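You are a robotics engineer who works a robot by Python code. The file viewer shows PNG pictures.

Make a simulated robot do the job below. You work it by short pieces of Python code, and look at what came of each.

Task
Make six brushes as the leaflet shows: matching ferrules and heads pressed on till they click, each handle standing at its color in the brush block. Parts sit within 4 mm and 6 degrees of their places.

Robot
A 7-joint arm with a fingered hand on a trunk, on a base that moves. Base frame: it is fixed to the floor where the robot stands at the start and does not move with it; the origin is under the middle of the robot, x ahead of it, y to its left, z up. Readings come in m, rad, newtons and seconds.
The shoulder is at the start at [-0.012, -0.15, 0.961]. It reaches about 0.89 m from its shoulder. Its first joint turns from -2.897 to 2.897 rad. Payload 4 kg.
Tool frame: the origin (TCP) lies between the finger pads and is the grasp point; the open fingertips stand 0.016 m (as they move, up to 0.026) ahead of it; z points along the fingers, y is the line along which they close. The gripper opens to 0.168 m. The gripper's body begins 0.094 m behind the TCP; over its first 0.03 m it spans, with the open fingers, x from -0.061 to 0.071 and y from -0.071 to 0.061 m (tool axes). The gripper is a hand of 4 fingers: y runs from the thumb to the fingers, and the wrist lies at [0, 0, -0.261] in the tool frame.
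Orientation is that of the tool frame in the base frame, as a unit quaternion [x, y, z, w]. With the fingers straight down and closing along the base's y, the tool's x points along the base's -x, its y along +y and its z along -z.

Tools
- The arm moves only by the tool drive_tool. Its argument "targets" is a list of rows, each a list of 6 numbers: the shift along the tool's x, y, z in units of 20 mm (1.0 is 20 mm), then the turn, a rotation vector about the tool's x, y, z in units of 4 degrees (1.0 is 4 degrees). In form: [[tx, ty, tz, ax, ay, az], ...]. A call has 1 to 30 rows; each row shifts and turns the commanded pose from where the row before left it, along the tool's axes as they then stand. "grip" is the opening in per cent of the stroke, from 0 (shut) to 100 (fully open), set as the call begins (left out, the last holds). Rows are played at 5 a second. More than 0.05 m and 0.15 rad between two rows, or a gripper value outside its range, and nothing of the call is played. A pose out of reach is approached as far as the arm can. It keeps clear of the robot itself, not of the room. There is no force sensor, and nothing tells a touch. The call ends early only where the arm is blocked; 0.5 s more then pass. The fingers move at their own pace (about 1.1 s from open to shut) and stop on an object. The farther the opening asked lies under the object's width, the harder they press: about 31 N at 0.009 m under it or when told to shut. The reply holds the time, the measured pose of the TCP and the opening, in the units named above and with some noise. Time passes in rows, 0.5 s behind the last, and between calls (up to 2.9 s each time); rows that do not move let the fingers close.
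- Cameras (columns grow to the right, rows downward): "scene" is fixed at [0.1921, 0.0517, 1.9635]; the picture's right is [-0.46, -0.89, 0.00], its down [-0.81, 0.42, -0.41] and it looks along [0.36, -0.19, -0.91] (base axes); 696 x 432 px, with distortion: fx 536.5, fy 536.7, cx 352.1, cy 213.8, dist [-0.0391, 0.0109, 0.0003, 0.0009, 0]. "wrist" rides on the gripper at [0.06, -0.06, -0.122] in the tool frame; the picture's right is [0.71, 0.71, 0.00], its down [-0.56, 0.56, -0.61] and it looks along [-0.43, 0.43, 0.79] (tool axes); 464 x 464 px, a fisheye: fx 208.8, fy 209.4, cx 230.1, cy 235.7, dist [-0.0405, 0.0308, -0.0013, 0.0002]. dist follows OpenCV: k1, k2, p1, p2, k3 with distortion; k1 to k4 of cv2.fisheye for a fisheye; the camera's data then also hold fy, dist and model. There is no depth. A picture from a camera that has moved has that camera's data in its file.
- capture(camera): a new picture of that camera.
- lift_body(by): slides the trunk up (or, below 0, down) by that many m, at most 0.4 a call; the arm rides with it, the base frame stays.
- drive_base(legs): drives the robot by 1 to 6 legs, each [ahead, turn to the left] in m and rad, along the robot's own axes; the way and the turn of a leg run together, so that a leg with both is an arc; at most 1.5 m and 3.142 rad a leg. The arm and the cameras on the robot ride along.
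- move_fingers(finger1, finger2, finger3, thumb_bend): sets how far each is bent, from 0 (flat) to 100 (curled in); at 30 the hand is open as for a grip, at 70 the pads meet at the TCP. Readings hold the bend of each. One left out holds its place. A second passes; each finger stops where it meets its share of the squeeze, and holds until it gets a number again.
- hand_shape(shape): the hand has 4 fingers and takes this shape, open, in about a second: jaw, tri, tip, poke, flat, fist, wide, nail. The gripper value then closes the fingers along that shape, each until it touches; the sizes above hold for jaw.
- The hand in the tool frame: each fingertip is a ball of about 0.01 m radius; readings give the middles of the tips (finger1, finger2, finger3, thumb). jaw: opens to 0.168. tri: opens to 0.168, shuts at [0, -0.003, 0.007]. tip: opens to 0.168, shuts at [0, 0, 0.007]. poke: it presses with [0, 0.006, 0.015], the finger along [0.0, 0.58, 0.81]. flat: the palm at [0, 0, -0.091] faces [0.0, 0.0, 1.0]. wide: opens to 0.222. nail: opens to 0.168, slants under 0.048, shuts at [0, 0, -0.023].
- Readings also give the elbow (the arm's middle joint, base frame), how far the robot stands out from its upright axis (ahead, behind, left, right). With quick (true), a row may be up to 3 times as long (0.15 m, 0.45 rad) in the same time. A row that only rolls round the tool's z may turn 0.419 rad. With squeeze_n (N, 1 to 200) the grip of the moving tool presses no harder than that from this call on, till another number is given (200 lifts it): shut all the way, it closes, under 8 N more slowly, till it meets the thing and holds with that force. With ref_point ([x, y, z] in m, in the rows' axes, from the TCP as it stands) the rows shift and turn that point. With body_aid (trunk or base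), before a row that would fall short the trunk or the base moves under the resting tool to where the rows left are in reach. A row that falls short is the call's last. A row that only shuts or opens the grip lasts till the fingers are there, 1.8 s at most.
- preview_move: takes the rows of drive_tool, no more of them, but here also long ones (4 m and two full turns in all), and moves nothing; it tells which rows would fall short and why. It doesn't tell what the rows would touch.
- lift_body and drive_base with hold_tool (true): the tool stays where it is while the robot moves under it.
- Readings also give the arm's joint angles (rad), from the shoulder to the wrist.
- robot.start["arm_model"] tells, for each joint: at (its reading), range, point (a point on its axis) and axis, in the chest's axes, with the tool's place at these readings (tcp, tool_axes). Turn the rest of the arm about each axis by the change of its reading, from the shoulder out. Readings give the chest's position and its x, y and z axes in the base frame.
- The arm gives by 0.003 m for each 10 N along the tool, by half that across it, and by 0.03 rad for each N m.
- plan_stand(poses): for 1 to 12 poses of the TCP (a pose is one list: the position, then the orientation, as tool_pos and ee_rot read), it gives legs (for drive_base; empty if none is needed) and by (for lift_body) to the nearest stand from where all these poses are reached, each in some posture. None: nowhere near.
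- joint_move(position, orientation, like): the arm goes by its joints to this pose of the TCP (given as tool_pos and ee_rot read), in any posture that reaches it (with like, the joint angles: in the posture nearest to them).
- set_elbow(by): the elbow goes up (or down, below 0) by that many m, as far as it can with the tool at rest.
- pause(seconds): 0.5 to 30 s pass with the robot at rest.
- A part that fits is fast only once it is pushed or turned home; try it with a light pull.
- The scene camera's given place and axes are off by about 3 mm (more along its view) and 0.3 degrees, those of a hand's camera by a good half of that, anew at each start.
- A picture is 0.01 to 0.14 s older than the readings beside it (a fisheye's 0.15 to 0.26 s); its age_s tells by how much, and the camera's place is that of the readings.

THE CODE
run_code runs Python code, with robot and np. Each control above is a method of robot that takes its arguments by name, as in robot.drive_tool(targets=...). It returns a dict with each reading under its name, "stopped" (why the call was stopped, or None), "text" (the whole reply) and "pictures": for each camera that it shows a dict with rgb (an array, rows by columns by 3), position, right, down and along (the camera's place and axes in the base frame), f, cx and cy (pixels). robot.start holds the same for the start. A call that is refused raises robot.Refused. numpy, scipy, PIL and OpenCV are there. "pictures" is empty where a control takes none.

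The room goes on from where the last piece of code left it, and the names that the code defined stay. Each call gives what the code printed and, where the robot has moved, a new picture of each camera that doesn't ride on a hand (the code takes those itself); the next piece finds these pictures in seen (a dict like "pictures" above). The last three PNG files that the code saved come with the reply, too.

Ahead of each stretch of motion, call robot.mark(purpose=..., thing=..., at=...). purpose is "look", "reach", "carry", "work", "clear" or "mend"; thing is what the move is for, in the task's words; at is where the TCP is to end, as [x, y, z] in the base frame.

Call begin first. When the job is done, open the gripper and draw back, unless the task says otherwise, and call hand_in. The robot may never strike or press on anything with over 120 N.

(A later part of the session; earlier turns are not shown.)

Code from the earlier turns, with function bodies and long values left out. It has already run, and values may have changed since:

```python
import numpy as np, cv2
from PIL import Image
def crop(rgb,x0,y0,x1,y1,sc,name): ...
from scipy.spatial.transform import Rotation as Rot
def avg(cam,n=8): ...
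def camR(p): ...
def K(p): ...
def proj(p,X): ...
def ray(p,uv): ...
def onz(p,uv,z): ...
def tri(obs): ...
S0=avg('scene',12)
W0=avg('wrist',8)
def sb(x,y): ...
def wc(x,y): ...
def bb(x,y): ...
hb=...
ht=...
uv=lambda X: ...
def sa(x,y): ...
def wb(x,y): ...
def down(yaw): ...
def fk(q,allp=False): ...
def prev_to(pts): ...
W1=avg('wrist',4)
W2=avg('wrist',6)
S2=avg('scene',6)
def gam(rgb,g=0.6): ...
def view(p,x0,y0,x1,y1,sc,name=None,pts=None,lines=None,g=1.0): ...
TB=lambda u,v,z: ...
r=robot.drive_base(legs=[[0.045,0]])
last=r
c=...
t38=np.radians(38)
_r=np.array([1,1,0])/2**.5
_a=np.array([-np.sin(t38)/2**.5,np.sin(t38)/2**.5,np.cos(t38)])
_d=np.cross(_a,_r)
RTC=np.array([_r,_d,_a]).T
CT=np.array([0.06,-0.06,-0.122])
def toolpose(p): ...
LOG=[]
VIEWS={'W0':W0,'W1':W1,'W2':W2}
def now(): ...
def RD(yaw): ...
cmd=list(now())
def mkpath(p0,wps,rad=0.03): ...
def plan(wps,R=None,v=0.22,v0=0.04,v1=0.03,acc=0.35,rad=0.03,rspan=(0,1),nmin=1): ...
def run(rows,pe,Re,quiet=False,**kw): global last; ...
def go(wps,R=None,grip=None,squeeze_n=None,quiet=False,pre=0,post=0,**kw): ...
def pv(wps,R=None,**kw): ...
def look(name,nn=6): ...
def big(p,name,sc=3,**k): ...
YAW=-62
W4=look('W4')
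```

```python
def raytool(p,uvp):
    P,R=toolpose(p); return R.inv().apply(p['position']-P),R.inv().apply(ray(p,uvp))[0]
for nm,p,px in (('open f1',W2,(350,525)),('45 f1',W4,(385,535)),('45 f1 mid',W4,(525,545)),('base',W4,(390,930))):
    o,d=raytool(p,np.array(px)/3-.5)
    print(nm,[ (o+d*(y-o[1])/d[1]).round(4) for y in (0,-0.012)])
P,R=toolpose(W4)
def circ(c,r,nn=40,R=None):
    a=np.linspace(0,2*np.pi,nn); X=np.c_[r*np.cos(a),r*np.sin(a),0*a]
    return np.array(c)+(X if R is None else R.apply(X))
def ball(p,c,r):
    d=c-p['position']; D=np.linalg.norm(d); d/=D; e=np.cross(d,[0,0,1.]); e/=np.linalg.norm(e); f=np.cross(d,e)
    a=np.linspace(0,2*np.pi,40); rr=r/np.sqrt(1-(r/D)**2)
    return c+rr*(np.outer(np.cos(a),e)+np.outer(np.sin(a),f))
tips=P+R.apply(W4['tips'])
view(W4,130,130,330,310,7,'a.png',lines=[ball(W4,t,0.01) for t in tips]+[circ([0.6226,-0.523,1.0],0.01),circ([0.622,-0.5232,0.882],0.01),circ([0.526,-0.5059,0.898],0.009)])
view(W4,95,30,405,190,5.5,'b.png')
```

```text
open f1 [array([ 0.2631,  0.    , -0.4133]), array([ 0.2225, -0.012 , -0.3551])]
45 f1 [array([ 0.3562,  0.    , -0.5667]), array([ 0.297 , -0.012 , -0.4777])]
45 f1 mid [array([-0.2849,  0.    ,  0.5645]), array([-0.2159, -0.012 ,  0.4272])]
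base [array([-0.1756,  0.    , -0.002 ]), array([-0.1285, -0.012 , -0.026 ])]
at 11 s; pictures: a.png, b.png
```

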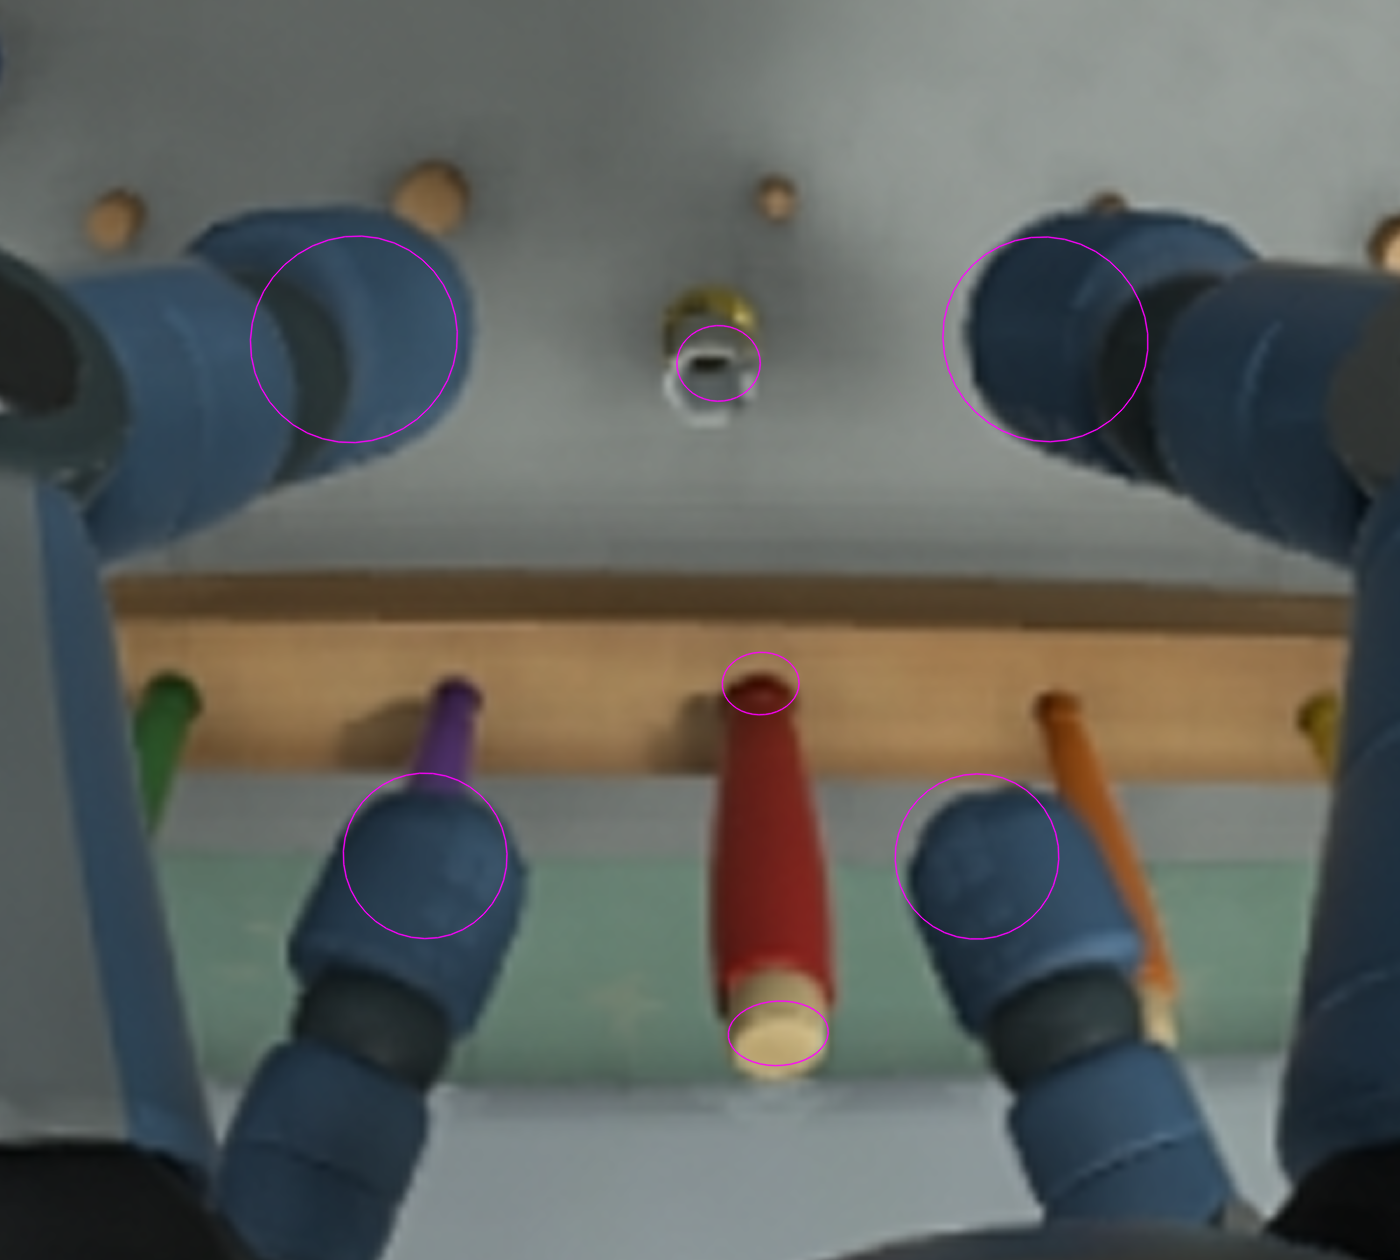

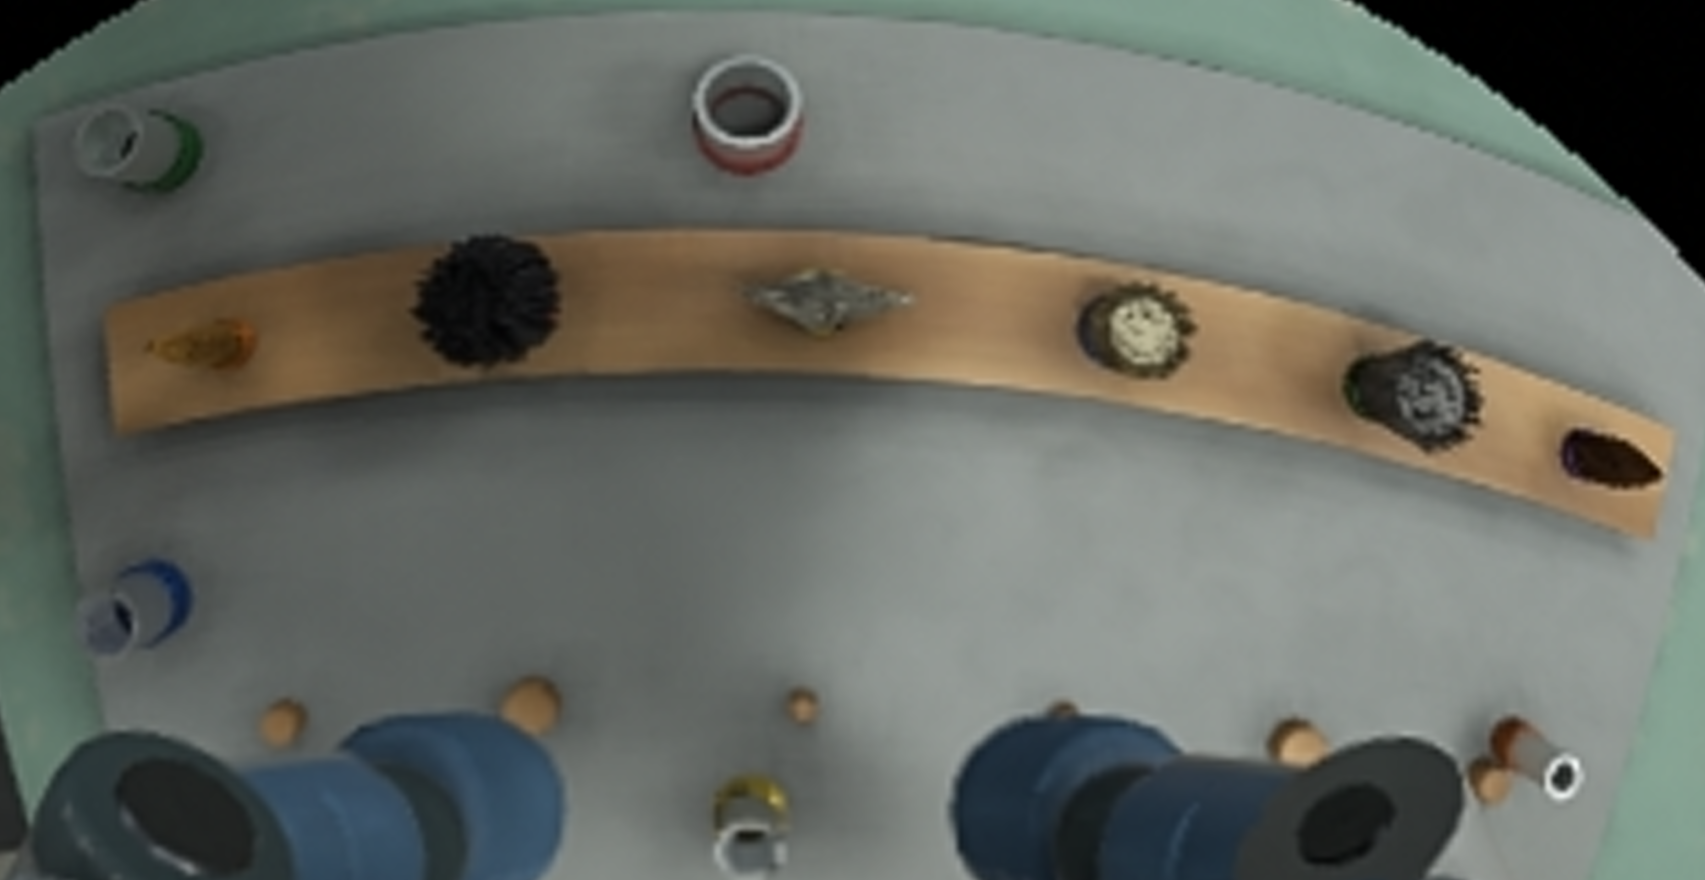

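```python
from scipy.ndimage import map_coordinates, spline_filter
from scipy.optimize import least_squares
VIEWS['S0']=S0; VIEWS['S2']=S2
def corr(p,prm):
    q=dict(p); R=camR(p); k='w' if p['model']=='fisheye' else 's'
    if k=='w':
        Rt=R@RTC.T
        q['position']=p['position']+Rt@prm['wt']; Rn=Rot.from_rotvec(Rt@prm['wr']).as_matrix()@R
    else:
        q['position']=p['position']+prm['st']; Rn=Rot.from_rotvec(prm['sr']).as_matrix()@R
    q['right'],q['down'],q['along']=Rn.T; return q
def samp(p,U):
    if 'spl' not in p: p['spl']=[spline_filter(p['f32'][...,c],3) for c in range(3)]
    return np.stack([map_coordinates(p['spl'][c],[U[...,1],U[...,0]],order=3,prefilter=False,mode='nearest') for c in range(3)],-1)
def edges(p,U,N,w=2.5,test=None,minc=12):
    ts=np.arange(-w-1.5,w+1.51,0.25)
    prof=samp(p,U[:,None,:]+N[:,None,:]*ts[None,:,None])
    g=prof[:,4:]-prof[:,:-4]; tg=ts[2:-2]; m=np.linalg.norm(g,axis=2)
    mm=m*(np.abs(tg)<=w)[None]; k=np.argmax(mm,1); i=np.arange(len(U)); k=np.clip(k,3,len(tg)-4)
    a,b,c=m[i,k-2],m[i,k],m[i,k+2]; den=a-2*b+c
    off=np.where(den<-1e-6,0.5*(a-c)/np.minimum(den,-1e-6),0)*0.5
    t=tg[k]+np.clip(off,-.5,.5); E=U+N*t[:,None]
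    ci=samp(p,E-N*1.6); co=samp(p,E+N*1.6)
    ok=(b>minc)&(np.abs(t)<w-0.1)
    H,W=p['rgb'].shape[:2]; ok&=(E[:,0]>3)&(E[:,1]>3)&(E[:,0]<W-4)&(E[:,1]<H-4)
    if p['model']=='fisheye': ok&=np.hypot(E[:,0]-p['cx'],E[:,1]-p['cy'])<222
    if test is not None: ok&=test(ci,co)
    return E,ok
def iswood(c): return (c[:,0]-c[:,2]>0.25*c[:,0])&(c[:,0]>90)&(c[:,1]>0.6*c[:,0])&(c[:,1]<0.9*c[:,0])
def isgray(c): return (np.ptp(c,axis=1)<0.14*c.max(1))&(c.max(1)>60)
def isgreen(c): return (c[:,1]>c[:,0]*1.08)&(c[:,1]>c[:,2]*1.02)
def rectedge(v,k,t):
    x,y,a,L,W,z=v; e1=np.array([np.sin(-a),np.cos(a),0]); e2=np.array([np.cos(a),np.sin(a),0]); c=np.array([x,y,z])
    C=[c+e1*L/2*sa_+e2*W/2*sb_ for sa_,sb_ in ((-1,-1),(-1,1),(1,1),(1,-1))]
    return C[k][None]*(1-t[:,None])+C[(k+1)%4][None]*t[:,None]
def blockpt(v,i,off=0):
    x,y,a,L,W,z=v; e1=np.array([np.sin(-a),np.cos(a),0]); e2=np.array([np.cos(a),np.sin(a),0])
    return np.array([x,y,z])+e1*(2.5-i)*0.06+e2*off
def ring(c,r,t): return np.array(c)+np.c_[r*np.cos(2*np.pi*t),r*np.sin(2*np.pi*t),0*t]
COL=['red','blue','green','yellow','purple','orange']
prm={'wt':np.zeros(3),'wr':np.zeros(3),'st':np.zeros(3),'sr':np.zeros(3),
 'block':np.array([0.6303,0.1073,np.radians(-20.1),0.378,0.12,0.892]),
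 'hrack':np.array([0.3935,-0.4045,np.radians(-17.6),0.455,0.04,0.878]),
 'srack':np.array([0.6335,-0.4855,np.radians(-17.6),0.46,0.05,0.882]),
 'hr':np.array([9.3,8.7,8.1,7.4,6.8,6.1])*1e-3,'dot':np.array([-0.036,0.009])}
print(onz(S0,[sb(218,888),sb(232,978),sb(1311,797),sb(1286,720)],0.878),onz(S0,[sb(113,367),sb(130,457),sb(1138,309),sb(1105,230)],0.882),onz(S0,[bb(121,255),bb(105,686),bb(1576,517),bb(1530,98)],0.892))
print(onz(W4,[[95+x/5.5-.5,30+y/5.5-.5] for x,y in [(1674,428),(1654,540),(118,436),(104,309)]],0.878))
```

```text
[[ 0.4866 -0.1855  0.878 ]
 [ 0.449  -0.1716  0.878 ]
 [ 0.3052 -0.6289  0.878 ]
 [ 0.3393 -0.6417  0.878 ]] [[ 0.7302 -0.2633  0.882 ]
 [ 0.685  -0.2483  0.882 ]
 [ 0.5386 -0.7075  0.882 ]
 [ 0.5814 -0.72    0.882 ]] [[ 0.7512  0.2645  0.892 ]
 [ 0.6398  0.3058  0.892 ]
 [ 0.5085 -0.0509  0.892 ]
 [ 0.6198 -0.0915  0.892 ]]
[[ 0.4554 -0.1827  0.878 ]
 [ 0.4927 -0.1934  0.878 ]
 [ 0.3489 -0.6403  0.878 ]
 [ 0.3117 -0.6288  0.878 ]]
at 11 s; pictures: none, as the robot has not moved
```

```python
def pack(prm,keys): return np.concatenate([np.atleast_1d(prm[k]) for k in keys])
def unpack(x,prm,keys):
    q=dict(prm); i=0
    for k in keys: m=np.size(prm[k]); q[k]=x[i:i+m]; i+=m
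    return q
def detect(prm,vn,fn,closed_center,nn,test,w=2.5,t0=0.03,t1=0.97,minc=12):
    p=VIEWS[vn]; pc=corr(p,prm); t=np.linspace(t0,t1,nn)
    X=fn(prm,t); U=proj(pc,X); T=proj(pc,fn(prm,t+1e-3))-U; T/=np.linalg.norm(T,axis=1)[:,None]+1e-12
    N=np.c_[T[:,1],-T[:,0]]; Cc=closed_center(prm,X); sgn=np.sign(((U-proj(pc,Cc))*N).sum(1)); N*=sgn[:,None]
    E,ok=edges(p,U,N,w,test,minc)
    return dict(v=vn,fn=fn,t=t[ok],E=E[ok],N=N[ok])
def resid(prm,obs,split=False):
    cams={v:corr(VIEWS[v],prm) for v in set(o['v'] for o in obs)}
    r=[((proj(cams[o['v']],o['fn'](prm,o['t']))-o['E'])*o['N']).sum(1)*o.get('w',1) for o in obs]
    return r if split else np.concatenate(r)
def solve(prm,keys,obs,prior=None,fs=0.3):
    def f(x):
        q=unpack(x,prm,keys); r=resid(q,obs); r=np.sign(r)*fs*np.sqrt(np.log1p((r/fs)**2))
        return np.r_[r,prior(q)] if prior else r
    x0=pack(prm,keys); R=least_squares(f,x0,x_scale=1e-3,diff_step=None,max_nfev=40)
    J=R.jac; cov=np.linalg.pinv(J.T@J)*np.mean(R.fun**2)
    return unpack(R.x,prm,keys),unpack(np.sqrt(np.diag(cov)),prm,keys)
def cprior(q): return np.r_[q['wt']/0.002,q['wr']/0.003,q['st']/0.004,q['sr']/0.005]*0.6
# seed from hand-picked corners
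def wq(x,y): return np.array([95+x/5.5-.5,30+y/5.5-.5])
def corner(v,k): return rectedge(v,k,np.zeros(1))[0]
seed=[('hrack',2,'S0',sb(218,888)),('hrack',3,'S0',sb(232,978)),('hrack',0,'S0',sb(1311,797)),('hrack',1,'S0',sb(1286,720)),
('hrack',3,'W4',wq(1674,428)),('hrack',2,'W4',wq(1654,540)),('hrack',1,'W4',wq(118,436)),('hrack',0,'W4',wq(104,309)),
('hrack',1,'W0',wc(320,377)),('hrack',0,'W0',wc(378,312)),('hrack',3,'W0',wc(1005,1150)),('hrack',2,'W0',wc(945,1172)),
('srack',2,'S0',sb(113,367)),('srack',3,'S0',sb(130,457)),('srack',0,'S0',sb(1138,309)),('srack',1,'S0',sb(1105,230)),
('srack',0,'W0',wc(125,665)),('srack',1,'W0',wc(95,715)),
('block',2,'S0',bb(121,255)),('block',3,'S0',bb(105,686)),('block',0,'S0',bb(1576,517)),('block',1,'S0',bb(1530,98)),
('block',1,'W0',wc(940,1358)),('block',0,'W0',wc(1110,1322)),('block',1,'W4',np.array([1281,563])/3-.5),('block',0,'W4',np.array([1327,415])/3-.5)]
keys=['wt','wr','st','sr','block','hrack','srack']
def f(x):
    q=unpack(x,prm,keys); return np.r_[np.concatenate([proj(corr(VIEWS[v],q),corner(q[o],k))[0]-u for o,k,v,u in seed]),cprior(q)]
R=least_squares(f,pack(prm,keys),x_scale=1e-3,loss='soft_l1'); prm=unpack(R.x,prm,keys)
print(np.round(R.fun[:-12].reshape(-1,2),1).tolist())
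for k in keys: print(k,prm[k])
```

```text
[[-0.1, 0.1], [0.6, -0.5], [0.5, 0.6], [-0.7, -0.3], [0.3, 0.2], [-0.1, -0.2], [-0.1, 0.0], [0.2, 0.3], [0.4, -0.1], [-0.3, -0.2], [0.5, 0.1], [-0.0, 0.1], [-0.1, 0.2], [0.1, -0.2], [-0.0, 0.4], [0.2, -0.5], [-0.3, 0.1], [0.6, -0.1], [-0.0, 0.2], [0.0, -0.1], [-0.3, -0.1], [-0.1, 0.1], [-0.4, 0.3], [-0.8, -0.0], [-1.4, -0.3], [1.5, -0.4]]
wt [ 0.0003 -0.001   0.0001]
wr [-0.0004  0.0003 -0.0002]
st [0.0014 0.0007 0.0005]
sr [ 0.0007 -0.0028  0.    ]
block [ 0.6373  0.1091 -0.3533  0.3821  0.119   0.8863]
hrack [ 0.4013 -0.4095 -0.3104  0.4824  0.0394  0.8692]
srack [ 0.6393 -0.4846 -0.3125  0.4823  0.0469  0.8807]
at 11 s; pictures: none, as the robot has not moved
```

```python
def rect_obs(prm,vn,o,w=2.0):
    out=[]; pc=corr(VIEWS[vn],prm); v=prm[o]
    for k in range(4):
        mid=rectedge(v,k,np.array([.5]))[0]; outw=mid-np.array([v[0],v[1],v[5]]); outw/=np.linalg.norm(outw)
        facing=(pc['position']-mid)@outw
        if facing>-0.005:
            if facing<0.12: continue
            test=lambda ci,co: iswood(ci)&(co[:,0]<0.85*ci[:,0])&(co[:,0]-co[:,2]>0.25*co[:,0])
        else: test=(lambda ci,co: iswood(ci)&isgreen(co)) if o=='block' else (lambda ci,co: iswood(ci)&isgray(co))
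        def cc(prm,X,outw=outw): return X-outw*0.005
        ob=detect(prm,vn,(lambda q,t,k=k:rectedge(q[o],k,t)),cc,60 if k%2 else 14,test,w,t0=0.03 if k%2 else 0.12,t1=0.97 if k%2 else 0.88)
        ob['name']=(vn,o,k)
        if len(ob['t'])>=4: out.append(ob)
    return out
def block_obs(prm,vn,w=2.0,skip=()):
    out=[]
    for i in range(6):
        for kind in ('hole','dot'):
            if kind=='hole' and i in skip: continue
            cf=(lambda q,i=i:blockpt(q['block'],i)) if kind=='hole' else (lambda q,i=i:blockpt(q['block'],i,q['dot'][0]))
            rf=(lambda q,i=i:q['hr'][i]) if kind=='hole' else (lambda q:q['dot'][1])
            test=(lambda ci,co: iswood(co)&(ci[:,0]<0.6*co[:,0])&(ci[:,0]>ci[:,2])) if kind=='hole' else (lambda ci,co: iswood(co))
            ob=detect(prm,vn,(lambda q,t,cf=cf,rf=rf:ring(cf(q),rf(q),t)),(lambda q,X,cf=cf:cf(q)[None]),24,test,w,0,23/24,minc=15)
            ob['name']=(vn,kind,i)
            if len(ob['t'])>=17: out.append(ob)
    return out
keys=['wt','wr','st','sr','block','hrack','srack','hr','dot']
for it in range(3):
    obs=[]
    for vn in ('S0','W0','W1','W2','W3','W4'):
        for o in ('block','hrack','srack'): obs+=rect_obs(prm,vn,o)
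    obs+=block_obs(prm,'S0')
    prm,sd=solve(prm,keys,obs,cprior)
for k in keys: print(k,prm[k],sd[k])
for o,r in zip(obs,resid(prm,obs,True)): print(o['name'],len(r),round(np.median(r),2),round(np.std(r),2),end=' | ')
```

```text
wt [-0.0008 -0.0016 -0.0007] [0.0002 0.0002 0.0005]
wr [-0.0054 -0.0002  0.0046] [0.0003 0.0003 0.0004]
st [ 0.002   0.0013 -0.0025] [0.0008 0.0009 0.0006]
sr [-0.0009 -0.0071 -0.0058] [0.0005 0.0007 0.0004]
block [ 0.6401  0.1051 -0.3583  0.3807  0.1202  0.8922] [0.0004 0.0004 0.0005 0.0003 0.0001 0.0006]
hrack [ 0.4034 -0.4099 -0.3166  0.4835  0.0404  0.8706] [0.0002 0.0002 0.0004 0.0003 0.0001 0.0006]
srack [ 0.642  -0.4879 -0.3166  0.4825  0.0507  0.8827] [0.0003 0.0004 0.0005 0.0007 0.0001 0.0006]
hr [0.0093 0.0089 0.0083 0.0074 0.0066 0.0058] [0.0001 0.0001 0.0001 0.0001 0.0001 0.0001]
dot [-0.0359  0.0091] [0.0001 0.    ]
('S0', 'block', 1) 59 0.07 0.15 | ('S0', 'block', 2) 14 0.01 0.15 | ('S0', 'block', 3) 58 0.03 0.14 | ('S0', 'hrack', 0) 14 0.04 0.11 | ('S0', 'hrack', 1) 43 -0.04 0.16 | ('S0', 'hrack', 3) 53 0.03 0.12 | ('S0', 'srack', 0) 9 -0.22 0.12 | ('S0', 'srack', 1) 35 0.08 0.14 | ('S0', 'srack', 3) 60 0.01 0.13 | ('W0', 'block', 0) 14 0.27 0.13 | ('W0', 'block', 1) 18 -0.07 0.23 | ('W0', 'block', 3) 12 -0.15 0.07 | ('W0', 'hrack', 0) 14 -0.06 0.09 | ('W0', 'hrack', 1) 21 0.14 0.29 | ('W0', 'hrack', 2) 13 -0.2 0.06 | ('W0', 'hrack', 3) 43 -0.05 0.1 | ('W0', 'srack', 0) 9 0.17 0.09 | ('W0', 'srack', 1) 20 0.08 0.17 | ('W0', 'srack', 3) 31 -0.11 0.1 | ('W1', 'block', 0) 14 -0.19 0.15 | ('W1', 'block', 1) 38 -0.0 0.14 | ('W1', 'block', 3) 21 -0.07 0.11 | ('W1', 'hrack', 0) 14 -0.04 0.08 | ('W1', 'hrack', 1) 24 -0.2 0.35 | ('W1', 'hrack', 2) 13 0.22 0.07 | ('W1', 'hrack', 3) 44 0.23 0.16 | ('W1', 'srack', 0) 12 0.03 0.15 | ('W1',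 'srack', 1) 14 -0.18 0.16 | ('W1', 'srack', 3) 24 0.18 0.07 | ('W2', 'hrack', 1) 28 0.26 0.41 | ('W2', 'hrack', 2) 11 -0.06 0.05 | ('W2', 'hrack', 3) 55 -0.34 0.11 | ('W2', 'srack', 1) 6 -0.18 0.22 | ('W2', 'srack', 2) 4 -0.01 0.03 | ('W2', 'srack', 3) 19 -0.02 0.11 | ('W3', 'hrack', 1) 30 -0.18 0.43 | ('W3', 'hrack', 2) 10 -0.25 0.06 | ('W3', 'hrack', 3) 46 0.18 0.18 | ('W3', 'srack', 1) 11 -0.07 0.51 | ('W3', 'srack', 3) 25 -0.07 0.15 | ('W4', 'block', 0) 9 -0.11 0.1 | ('W4', 'block', 1) 17 -0.21 0.11 | ('W4', 'hrack', 0) 7 0.23 0.07 | ('W4', 'hrack', 2) 11 0.22 0.29 | ('W4', 'hrack', 3) 49 -0.06 0.16 | ('W4', 'srack', 1) 28 -0.07 0.17 | ('W4', 'srack', 3) 44 0.03 0.25 | ('S0', 'hole', 0) 24 -0.01 0.1 | ('S0', 'dot', 0) 24 -0.06 0.16 | ('S0', 'hole', 1) 24 -0.0 0.08 | ('S0', 'dot', 1) 24 -0.02 0.11 | ('S0', 'hole', 2) 24 0.01 0.07 | ('S0', 'dot', 2) 24 -0.02 0.1 | ('S0', 'hole', 3) 24 -0.01 0.09 | ('S0', 'dot', 3) 24 0.2 0.12 | ('S0', 'hole', 4) 24 0.0 0.1 | ('S0', 'dot', 4) 24 -0.01 0.13 | ('S0', 'hole', 5) 24 0.0 0.11 | ('S0', 'dot', 5) 24 -0.03 0.22 |
at 11 s; pictures: none, as the robot has not moved
```

```python
W4b=look('W4b')
for p in (W4,W4b): print(p['position'],p['right'],p['down'],p['along'],p['age_s'])
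def shift(a,b,box):
    x0,y0,x1,y1=box; A=a['f32'][y0:y1,x0:x1].mean(2).astype(np.float32); B=b['f32'][y0:y1,x0:x1].mean(2).astype(np.float32)
    M=np.eye(2,3,dtype=np.float32); cv2.findTransformECC(A,B,M,cv2.MOTION_TRANSLATION); return M[:,2]
print(shift(W4,W4b,(150,35,330,110)),shift(W4,W4b,(205,200,260,290)),shift(W4,W4b,(100,160,130,200)))
```

```text
[ 0.405  -0.4714  1.1902] [ 0.2928  0.9561 -0.0022] [ 0.7521 -0.2289  0.618 ] [ 0.5904 -0.1827 -0.7862] 0.237
[ 0.405  -0.4714  1.1902] [ 0.2928  0.9561 -0.0022] [ 0.7521 -0.2289  0.618 ] [ 0.5904 -0.1827 -0.7862] 0.237
[-0.0007 -0.0009] [-0.0029 -0.0058] [0.0061 0.0013]
at 11 s; pictures: none, as the robot has not moved
```

```python
last=robot.pause(seconds=0.5); W4c=look('W4c')
print(last['tool_pos'],last['ee_rot'],last['fingertips'],last['joint angles'])
last=robot.pause(seconds=0.5); W4d=look('W4d')
print(last['tool_pos'],last['ee_rot'],last['fingertips'],last['joint angles'])
for p in (W4,W4c,W4d): print(p['position'],p['right'],p['down'],p['along'],p['age_s'],toolpose(p)[0])
for a,b in ((W4,W4c),(W4c,W4d)): print(shift(a,b,(150,35,330,110)),shift(a,b,(205,200,260,290)),shift(a,b,(100,160,130,200)))
```

```text
[0.4875, -0.4979, 1.0691] [0.515, 0.857, 0.0, 0.002] [[0.0466, -0.0001, 0.0074], [-0.0002, 0.047, 0.0071], [-0.0473, -0.0005, 0.0069], [0.0001, -0.0474, 0.0061]] [1.424, -1.182, 0.361, 1.356, 0.009, 1.417, -1.007]
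[0.4874, -0.4979, 1.0691] [0.515, 0.857, 0.0, 0.002] [[0.0466, -0.0001, 0.0074], [-0.0002, 0.047, 0.0071], [-0.0473, -0.0005, 0.0069], [0.0001, -0.0474, 0.0061]] [1.424, -1.182, 0.361, 1.356, 0.009, 1.417, -1.007]
[ 0.405  -0.4714  1.1902] [ 0.2928  0.9561 -0.0022] [ 0.7521 -0.2289  0.618 ] [ 0.5904 -0.1827 -0.7862] 0.237 [ 0.4864 -0.4966  1.0685]
[ 0.4048 -0.4714  1.1902] [ 0.2914  0.9566 -0.0023] [ 0.7519 -0.2275  0.6188] [ 0.5914 -0.1821 -0.7856] 0.216 [ 0.4863 -0.4965  1.0685]
[ 0.4047 -0.4714  1.1902] [ 0.2913  0.9566 -0.0023] [ 0.752  -0.2275  0.6187] [ 0.5913 -0.182  -0.7857] 0.228 [ 0.4862 -0.4965  1.0685]
[-0.1012 -1.1543] [ 0.5383 -0.9099] [0.0138 0.0489]
[0.0549 0.1017] [-0.0269  0.0766] [-0.0084  0.0158]
at 12 s; pictures: scene
```

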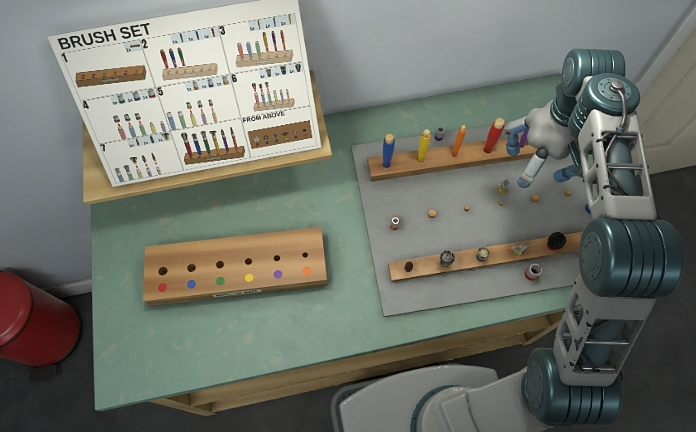

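```python
GOOD=['S0','W0','W4d']
def refit(blockviews=('S0',),its=2,verbose=True):
    global prm,obs
    for it in range(its):
        obs=[]
        for vn in GOOD:
            for o in ('block','hrack','srack'): obs+=rect_obs(prm,vn,o)
        for vn in blockviews: obs+=block_obs(prm,vn) if isinstance(vn,str) else block_obs(prm,vn[0],skip=vn[1])
        prm,sd=solve(prm,keys,obs,cprior)
    for k in keys: print(k,prm[k],sd[k])
    if verbose:
        for o,r in zip(obs,resid(prm,obs,True)):
            if abs(np.median(r))>0.15 or np.std(r)>0.3: print(o['name'],len(r),round(np.median(r),2),round(np.std(r),2),end=' | ')
        print()
refit()
def rackpt(v,i):
    x,y,a,L,W,z=v; e1=np.array([np.sin(-a),np.cos(a),0]); return np.array([x,y,z])+e1*(2.5-i)*0.0805
Sc=corr(S0,prm); Wc=corr(W4d,prm)
for i,k in enumerate(['blue','yellow','orange','red','purple','green']): print(k,rackpt(prm['srack'],i),onz(Sc,hb[k],prm['srack'][5])[0],onz(Sc,ht[k],1.0)[0])
print(tri([(Sc,ht['red']),(Wc,[130+777/7-.5+0.5,130+1050/7-.5-0.9]),(corr(W0,prm),wc(213,1118))]))
```

```text
wt [-0.      0.0009 -0.0005] [0.0002 0.0002 0.0004]
wr [-0.0008  0.0014 -0.    ] [0.0003 0.0002 0.0005]
st [ 0.0016 -0.0006 -0.002 ] [0.0006 0.0007 0.0004]
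sr [ 0.0003 -0.0023  0.0022] [0.0004 0.0006 0.0005]
block [ 0.6335  0.1079 -0.3504  0.3801  0.1197  0.8919] [0.0004 0.0003 0.0006 0.0002 0.0001 0.0004]
hrack [ 0.4013 -0.4081 -0.3083  0.4832  0.0402  0.8706] [0.0002 0.0002 0.0005 0.0003 0.0001 0.0004]
srack [ 0.6394 -0.4835 -0.3081  0.4823  0.0502  0.8832] [0.1372 0.4312 0.0006 0.9049 0.0001 0.0004]
hr [0.0093 0.0089 0.0083 0.0074 0.0066 0.0058] [0.0001 0.0001 0.0001 0.0001 0.0001 0.0001]
dot [-0.0357  0.009 ] [0. 0.]
('S0', 'dot', 3) 24 0.2 0.13 | 
blue [ 0.7004 -0.2917  0.8832] [ 0.6977 -0.2921  0.8832] [ 0.6995 -0.2932  1.    ]
yellow [ 0.676  -0.3684  0.8832] [ 0.6746 -0.3688  0.8832] [ 0.6754 -0.369   1.    ]
orange [ 0.6516 -0.4451  0.8832] [ 0.651  -0.4456  0.8832] [ 0.6512 -0.4452  1.    ]
red [ 0.6271 -0.5218  0.8832] [ 0.6264 -0.5213  0.8832] [ 0.6271 -0.5217  1.    ]
purple [ 0.6027 -0.5985  0.8832] [ 0.6018 -0.5985  0.8832] [ 0.6021 -0.5973  1.    ]
green [ 0.5783 -0.6753  0.8832] [ 0.5769 -0.6745  0.8832] [ 0.5778 -0.6729  1.    ]
(array([ 0.6289, -0.5229,  0.997 ]), [array([-0.35, -0.02]), array([-0.03, -0.81]), array([-0.46,  0.18])])
at 12 s; pictures: none, as the robot has not moved
```

```python
for nm,p,px in (('open th',W2,(350,525)),('45 th',W4,(385,535)),('45 th mid',W4,(525,545)),('base',W4,(390,930))):
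    o,d=raytool(p,np.array(px)/3-.5)
    print(nm,[ (o+d*(y-o[0])/d[0]).round(4) for y in (0,0.013)])
go([[0.6275,-0.522,1.03]],RD(YAW),grip=32,post=2)
W5=look('W5'); big(W5,'a.png')
Wc=corr(W5,prm)
view(Wc,170,140,290,290,9,'b.png',lines=[circ([0.6275,-0.522,0.998],0.01),circ([0.6271,-0.5218,0.8832],0.009)])
```

```text
open th [array([ 0.    , -0.0777, -0.0359]), array([ 0.013 , -0.0739, -0.0546])]
45 th [array([-0.    , -0.0722, -0.0319]), array([ 0.013 , -0.0695, -0.0515])]
45 th mid [array([ 0.    , -0.0496, -0.0026]), array([ 0.013 , -0.0518, -0.0285])]
base [array([ 0.    , -0.0447, -0.0914]), array([ 0.013 , -0.048 , -0.0981])]
n 8 t 13.7 stop None pos [ 0.628  -0.5224  1.0303] err mm [ 0.5 -0.4  0.3] rot err [-0.01 -0.05 -0.01] read-cam [ 0.1 -1.8  0.4] w 0.0532
   q [1.011, -0.784, 0.768, 0.843, 0.003, 1.529, -0.988] chest z 1.1035 tips [[35.9, 0.6, 8.3], [0.1, 35.1, 6.2], [-36.0, -0.1, 6.5], [0.4, -35.9, 6.5]]
at 14 s; pictures: scene, a.png, b.png
```

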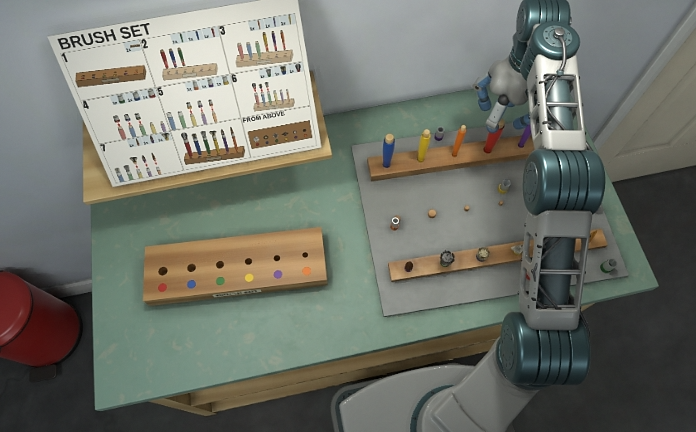

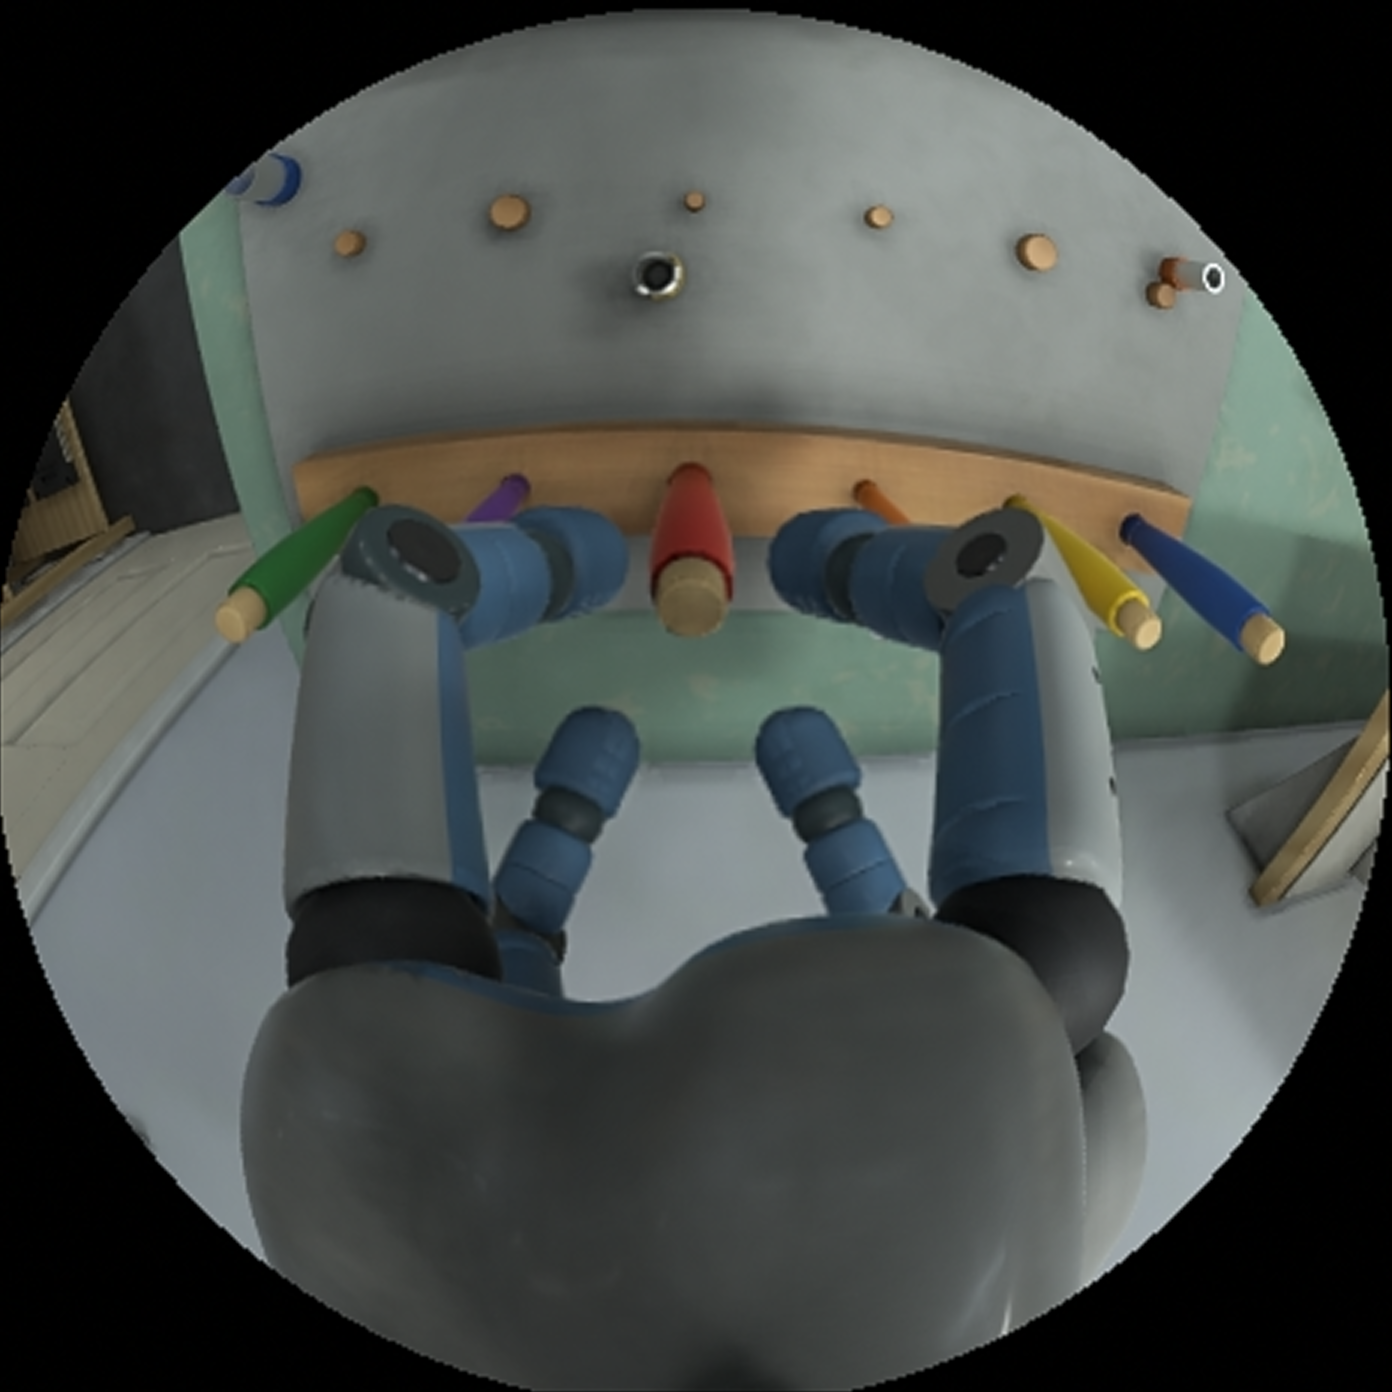

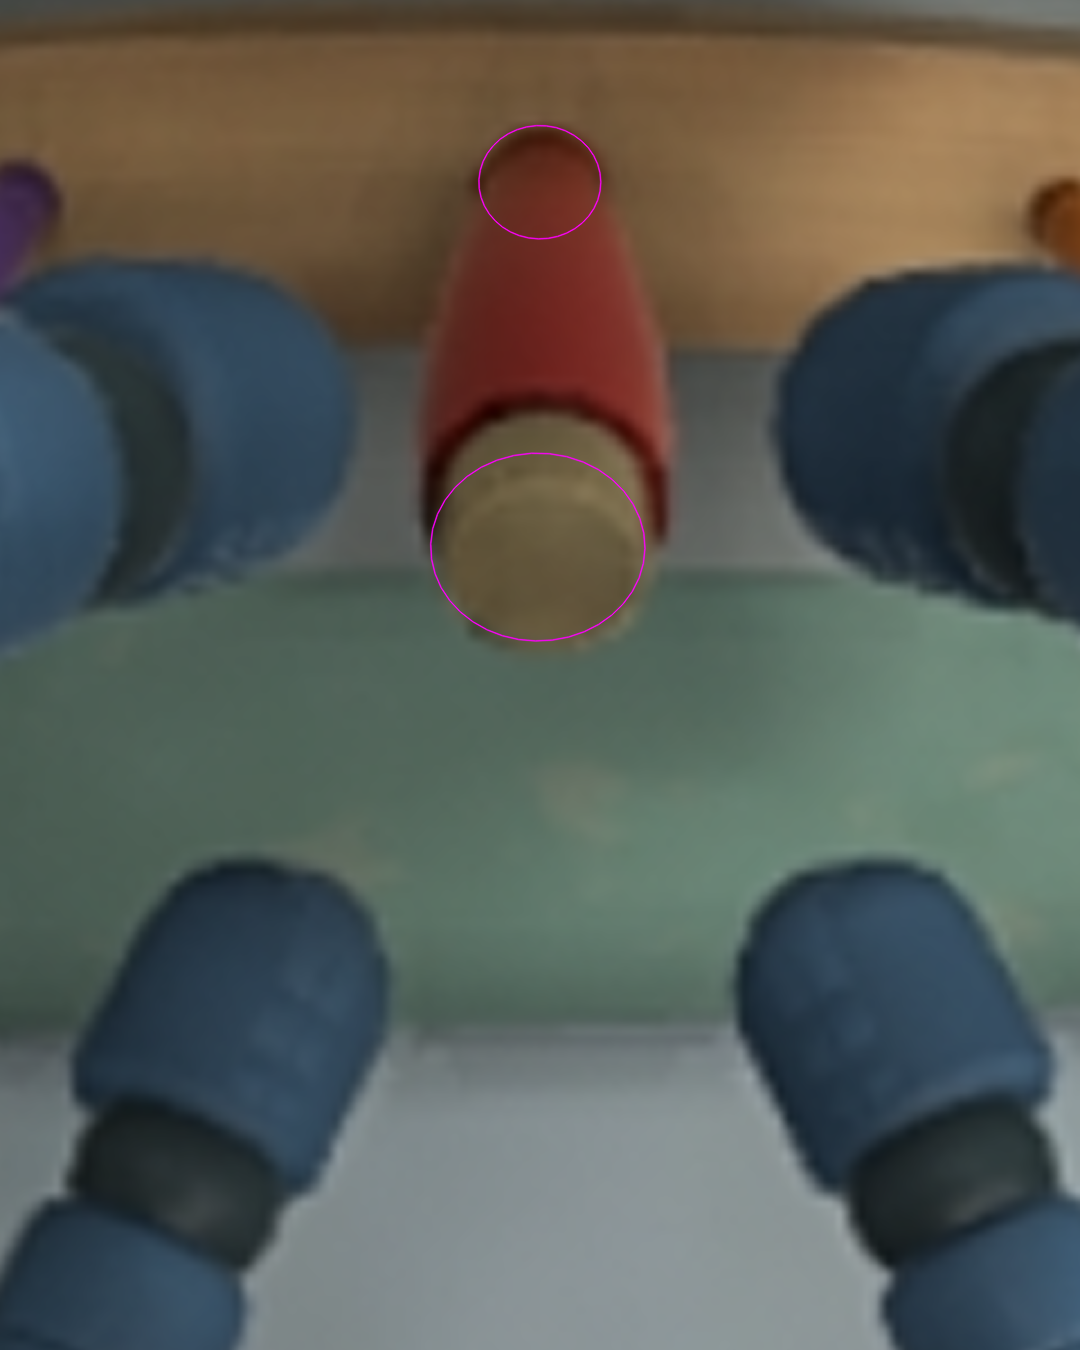

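```python
GOOD=['S0','W0','W4d','W5']
def cprior(q):
    lat=(q['wt']@_r+ 0.15*(q['wr']@_d)+0.0017)/0.0001
    return np.r_[np.r_[q['wt']/0.002,q['wr']/0.003,q['st']/0.004,q['sr']/0.005]*0.6,lat*0.3]
refit()
print(proj(corr(W5,prm),toolpose(W5)[0]+toolpose(W5)[1].apply([[0,0,0.007],[0,0,-0.06]])))
def mont(ims,name,cols=None):
    cols=cols or len(ims); h=max(i.shape[0] for i in ims); w=max(i.shape[1] for i in ims)
    rows=int(np.ceil(len(ims)/cols)); M=np.zeros((h*rows,w*cols,3),np.uint8)
    for k,i in enumerate(ims): M[k//cols*h:k//cols*h+i.shape[0],k%cols*w:k%cols*w+i.shape[1]]=i
    Image.fromarray(M).save(name)
def virt(p,X,half,npx=500,lines=None,g=1.0,up=(0,0,1),pts=None):
    # virtual pinhole view centred on X, +-half metres wide at X
    C=p['position']; d=np.array(X)-C; D=np.linalg.norm(d); d=d/D; rt=np.cross(d,up); rt/=np.linalg.norm(rt); dn=np.cross(d,rt)
    hx,hy=(half,half) if np.ndim(half)==0 else half; sc=npx/(2*hx); ny=int(2*hy*sc)
    gx,gy=np.meshgrid((np.arange(npx)-npx/2)/sc,(np.arange(ny)-ny/2)/sc)
    U=proj(p,(np.array(X)+gx[...,None]*rt+gy[...,None]*dn).reshape(-1,3)).reshape(ny,npx,2).astype(np.float32)
    im=np.clip(cv2.remap(p['f32'].astype(np.float32),U[...,0],U[...,1],cv2.INTER_CUBIC),0,255)
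    im=(255*(im/255)**g).astype(np.uint8)
    def T(L):
        Y=np.atleast_2d(L)-C; return np.c_[(Y@rt)/(Y@d)*D*sc+npx/2,(Y@dn)/(Y@d)*D*sc+ny/2]
    for L in (lines or []): cv2.polylines(im,[np.round(T(L)*16).astype(np.int32)],False,(255,0,255),1,cv2.LINE_AA,4)
    if pts is not None:
        for u in T(pts): cv2.circle(im,tuple(np.round(u*16).astype(int)),24,(0,255,255),-1,cv2.LINE_AA,4)
    return im
CV=lambda vn: corr(VIEWS[vn],prm)
c=rackpt(prm['srack'],3); X=c.copy(); X[2]=0.945
L=[circ([c[0],c[1],z],r) for z,r in ((0.999,0.0095),(0.985,0.0125),(c[2],0.009))]
mont([virt(CV(v),X,(0.03,0.075),400,L,0.8) for v in ('S0','W0','W4d','W5')],'a.png')
```

```text
wt [-0.0021 -0.0005 -0.0005] [0.0001 0.0002 0.0004]
wr [-0.0022  0.0031  0.0017] [0.0003 0.0002 0.0004]
st [ 0.0029 -0.0035 -0.0021] [0.0007 0.0007 0.0005]
sr [ 0.0018 -0.0024  0.0007] [0.0004 0.0006 0.0004]
block [ 0.6347  0.1059 -0.3524  0.3802  0.1195  0.8925] [0.0004 0.0002 0.0005 0.0002 0.0001 0.0005]
hrack [ 0.4015 -0.4095 -0.3102  0.4811  0.0401  0.8719] [0.0002 0.0001 0.0004 0.0002 0.0001 0.0004]
srack [ 0.6375 -0.4924 -0.3109  0.4662  0.0502  0.8827] [0.0429 0.1336 0.0005 0.2806 0.0001 0.0005]
hr [0.0093 0.0089 0.0082 0.0074 0.0066 0.0058] [0.0001 0.0001 0.0001 0.0001 0.0001 0.0001]
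dot [-0.0357  0.009 ] [0. 0.]
('W0', 'hrack', 0) 14 0.16 0.09 | ('W4d', 'hrack', 0) 9 -0.32 0.09 | ('W5', 'srack', 1) 4 -0.53 0.22 | ('S0', 'dot', 3) 24 0.2 0.13 | 
[[232.1982 217.1375]
 [233.7319 291.4388]]
at 14 s; pictures: a.png
```

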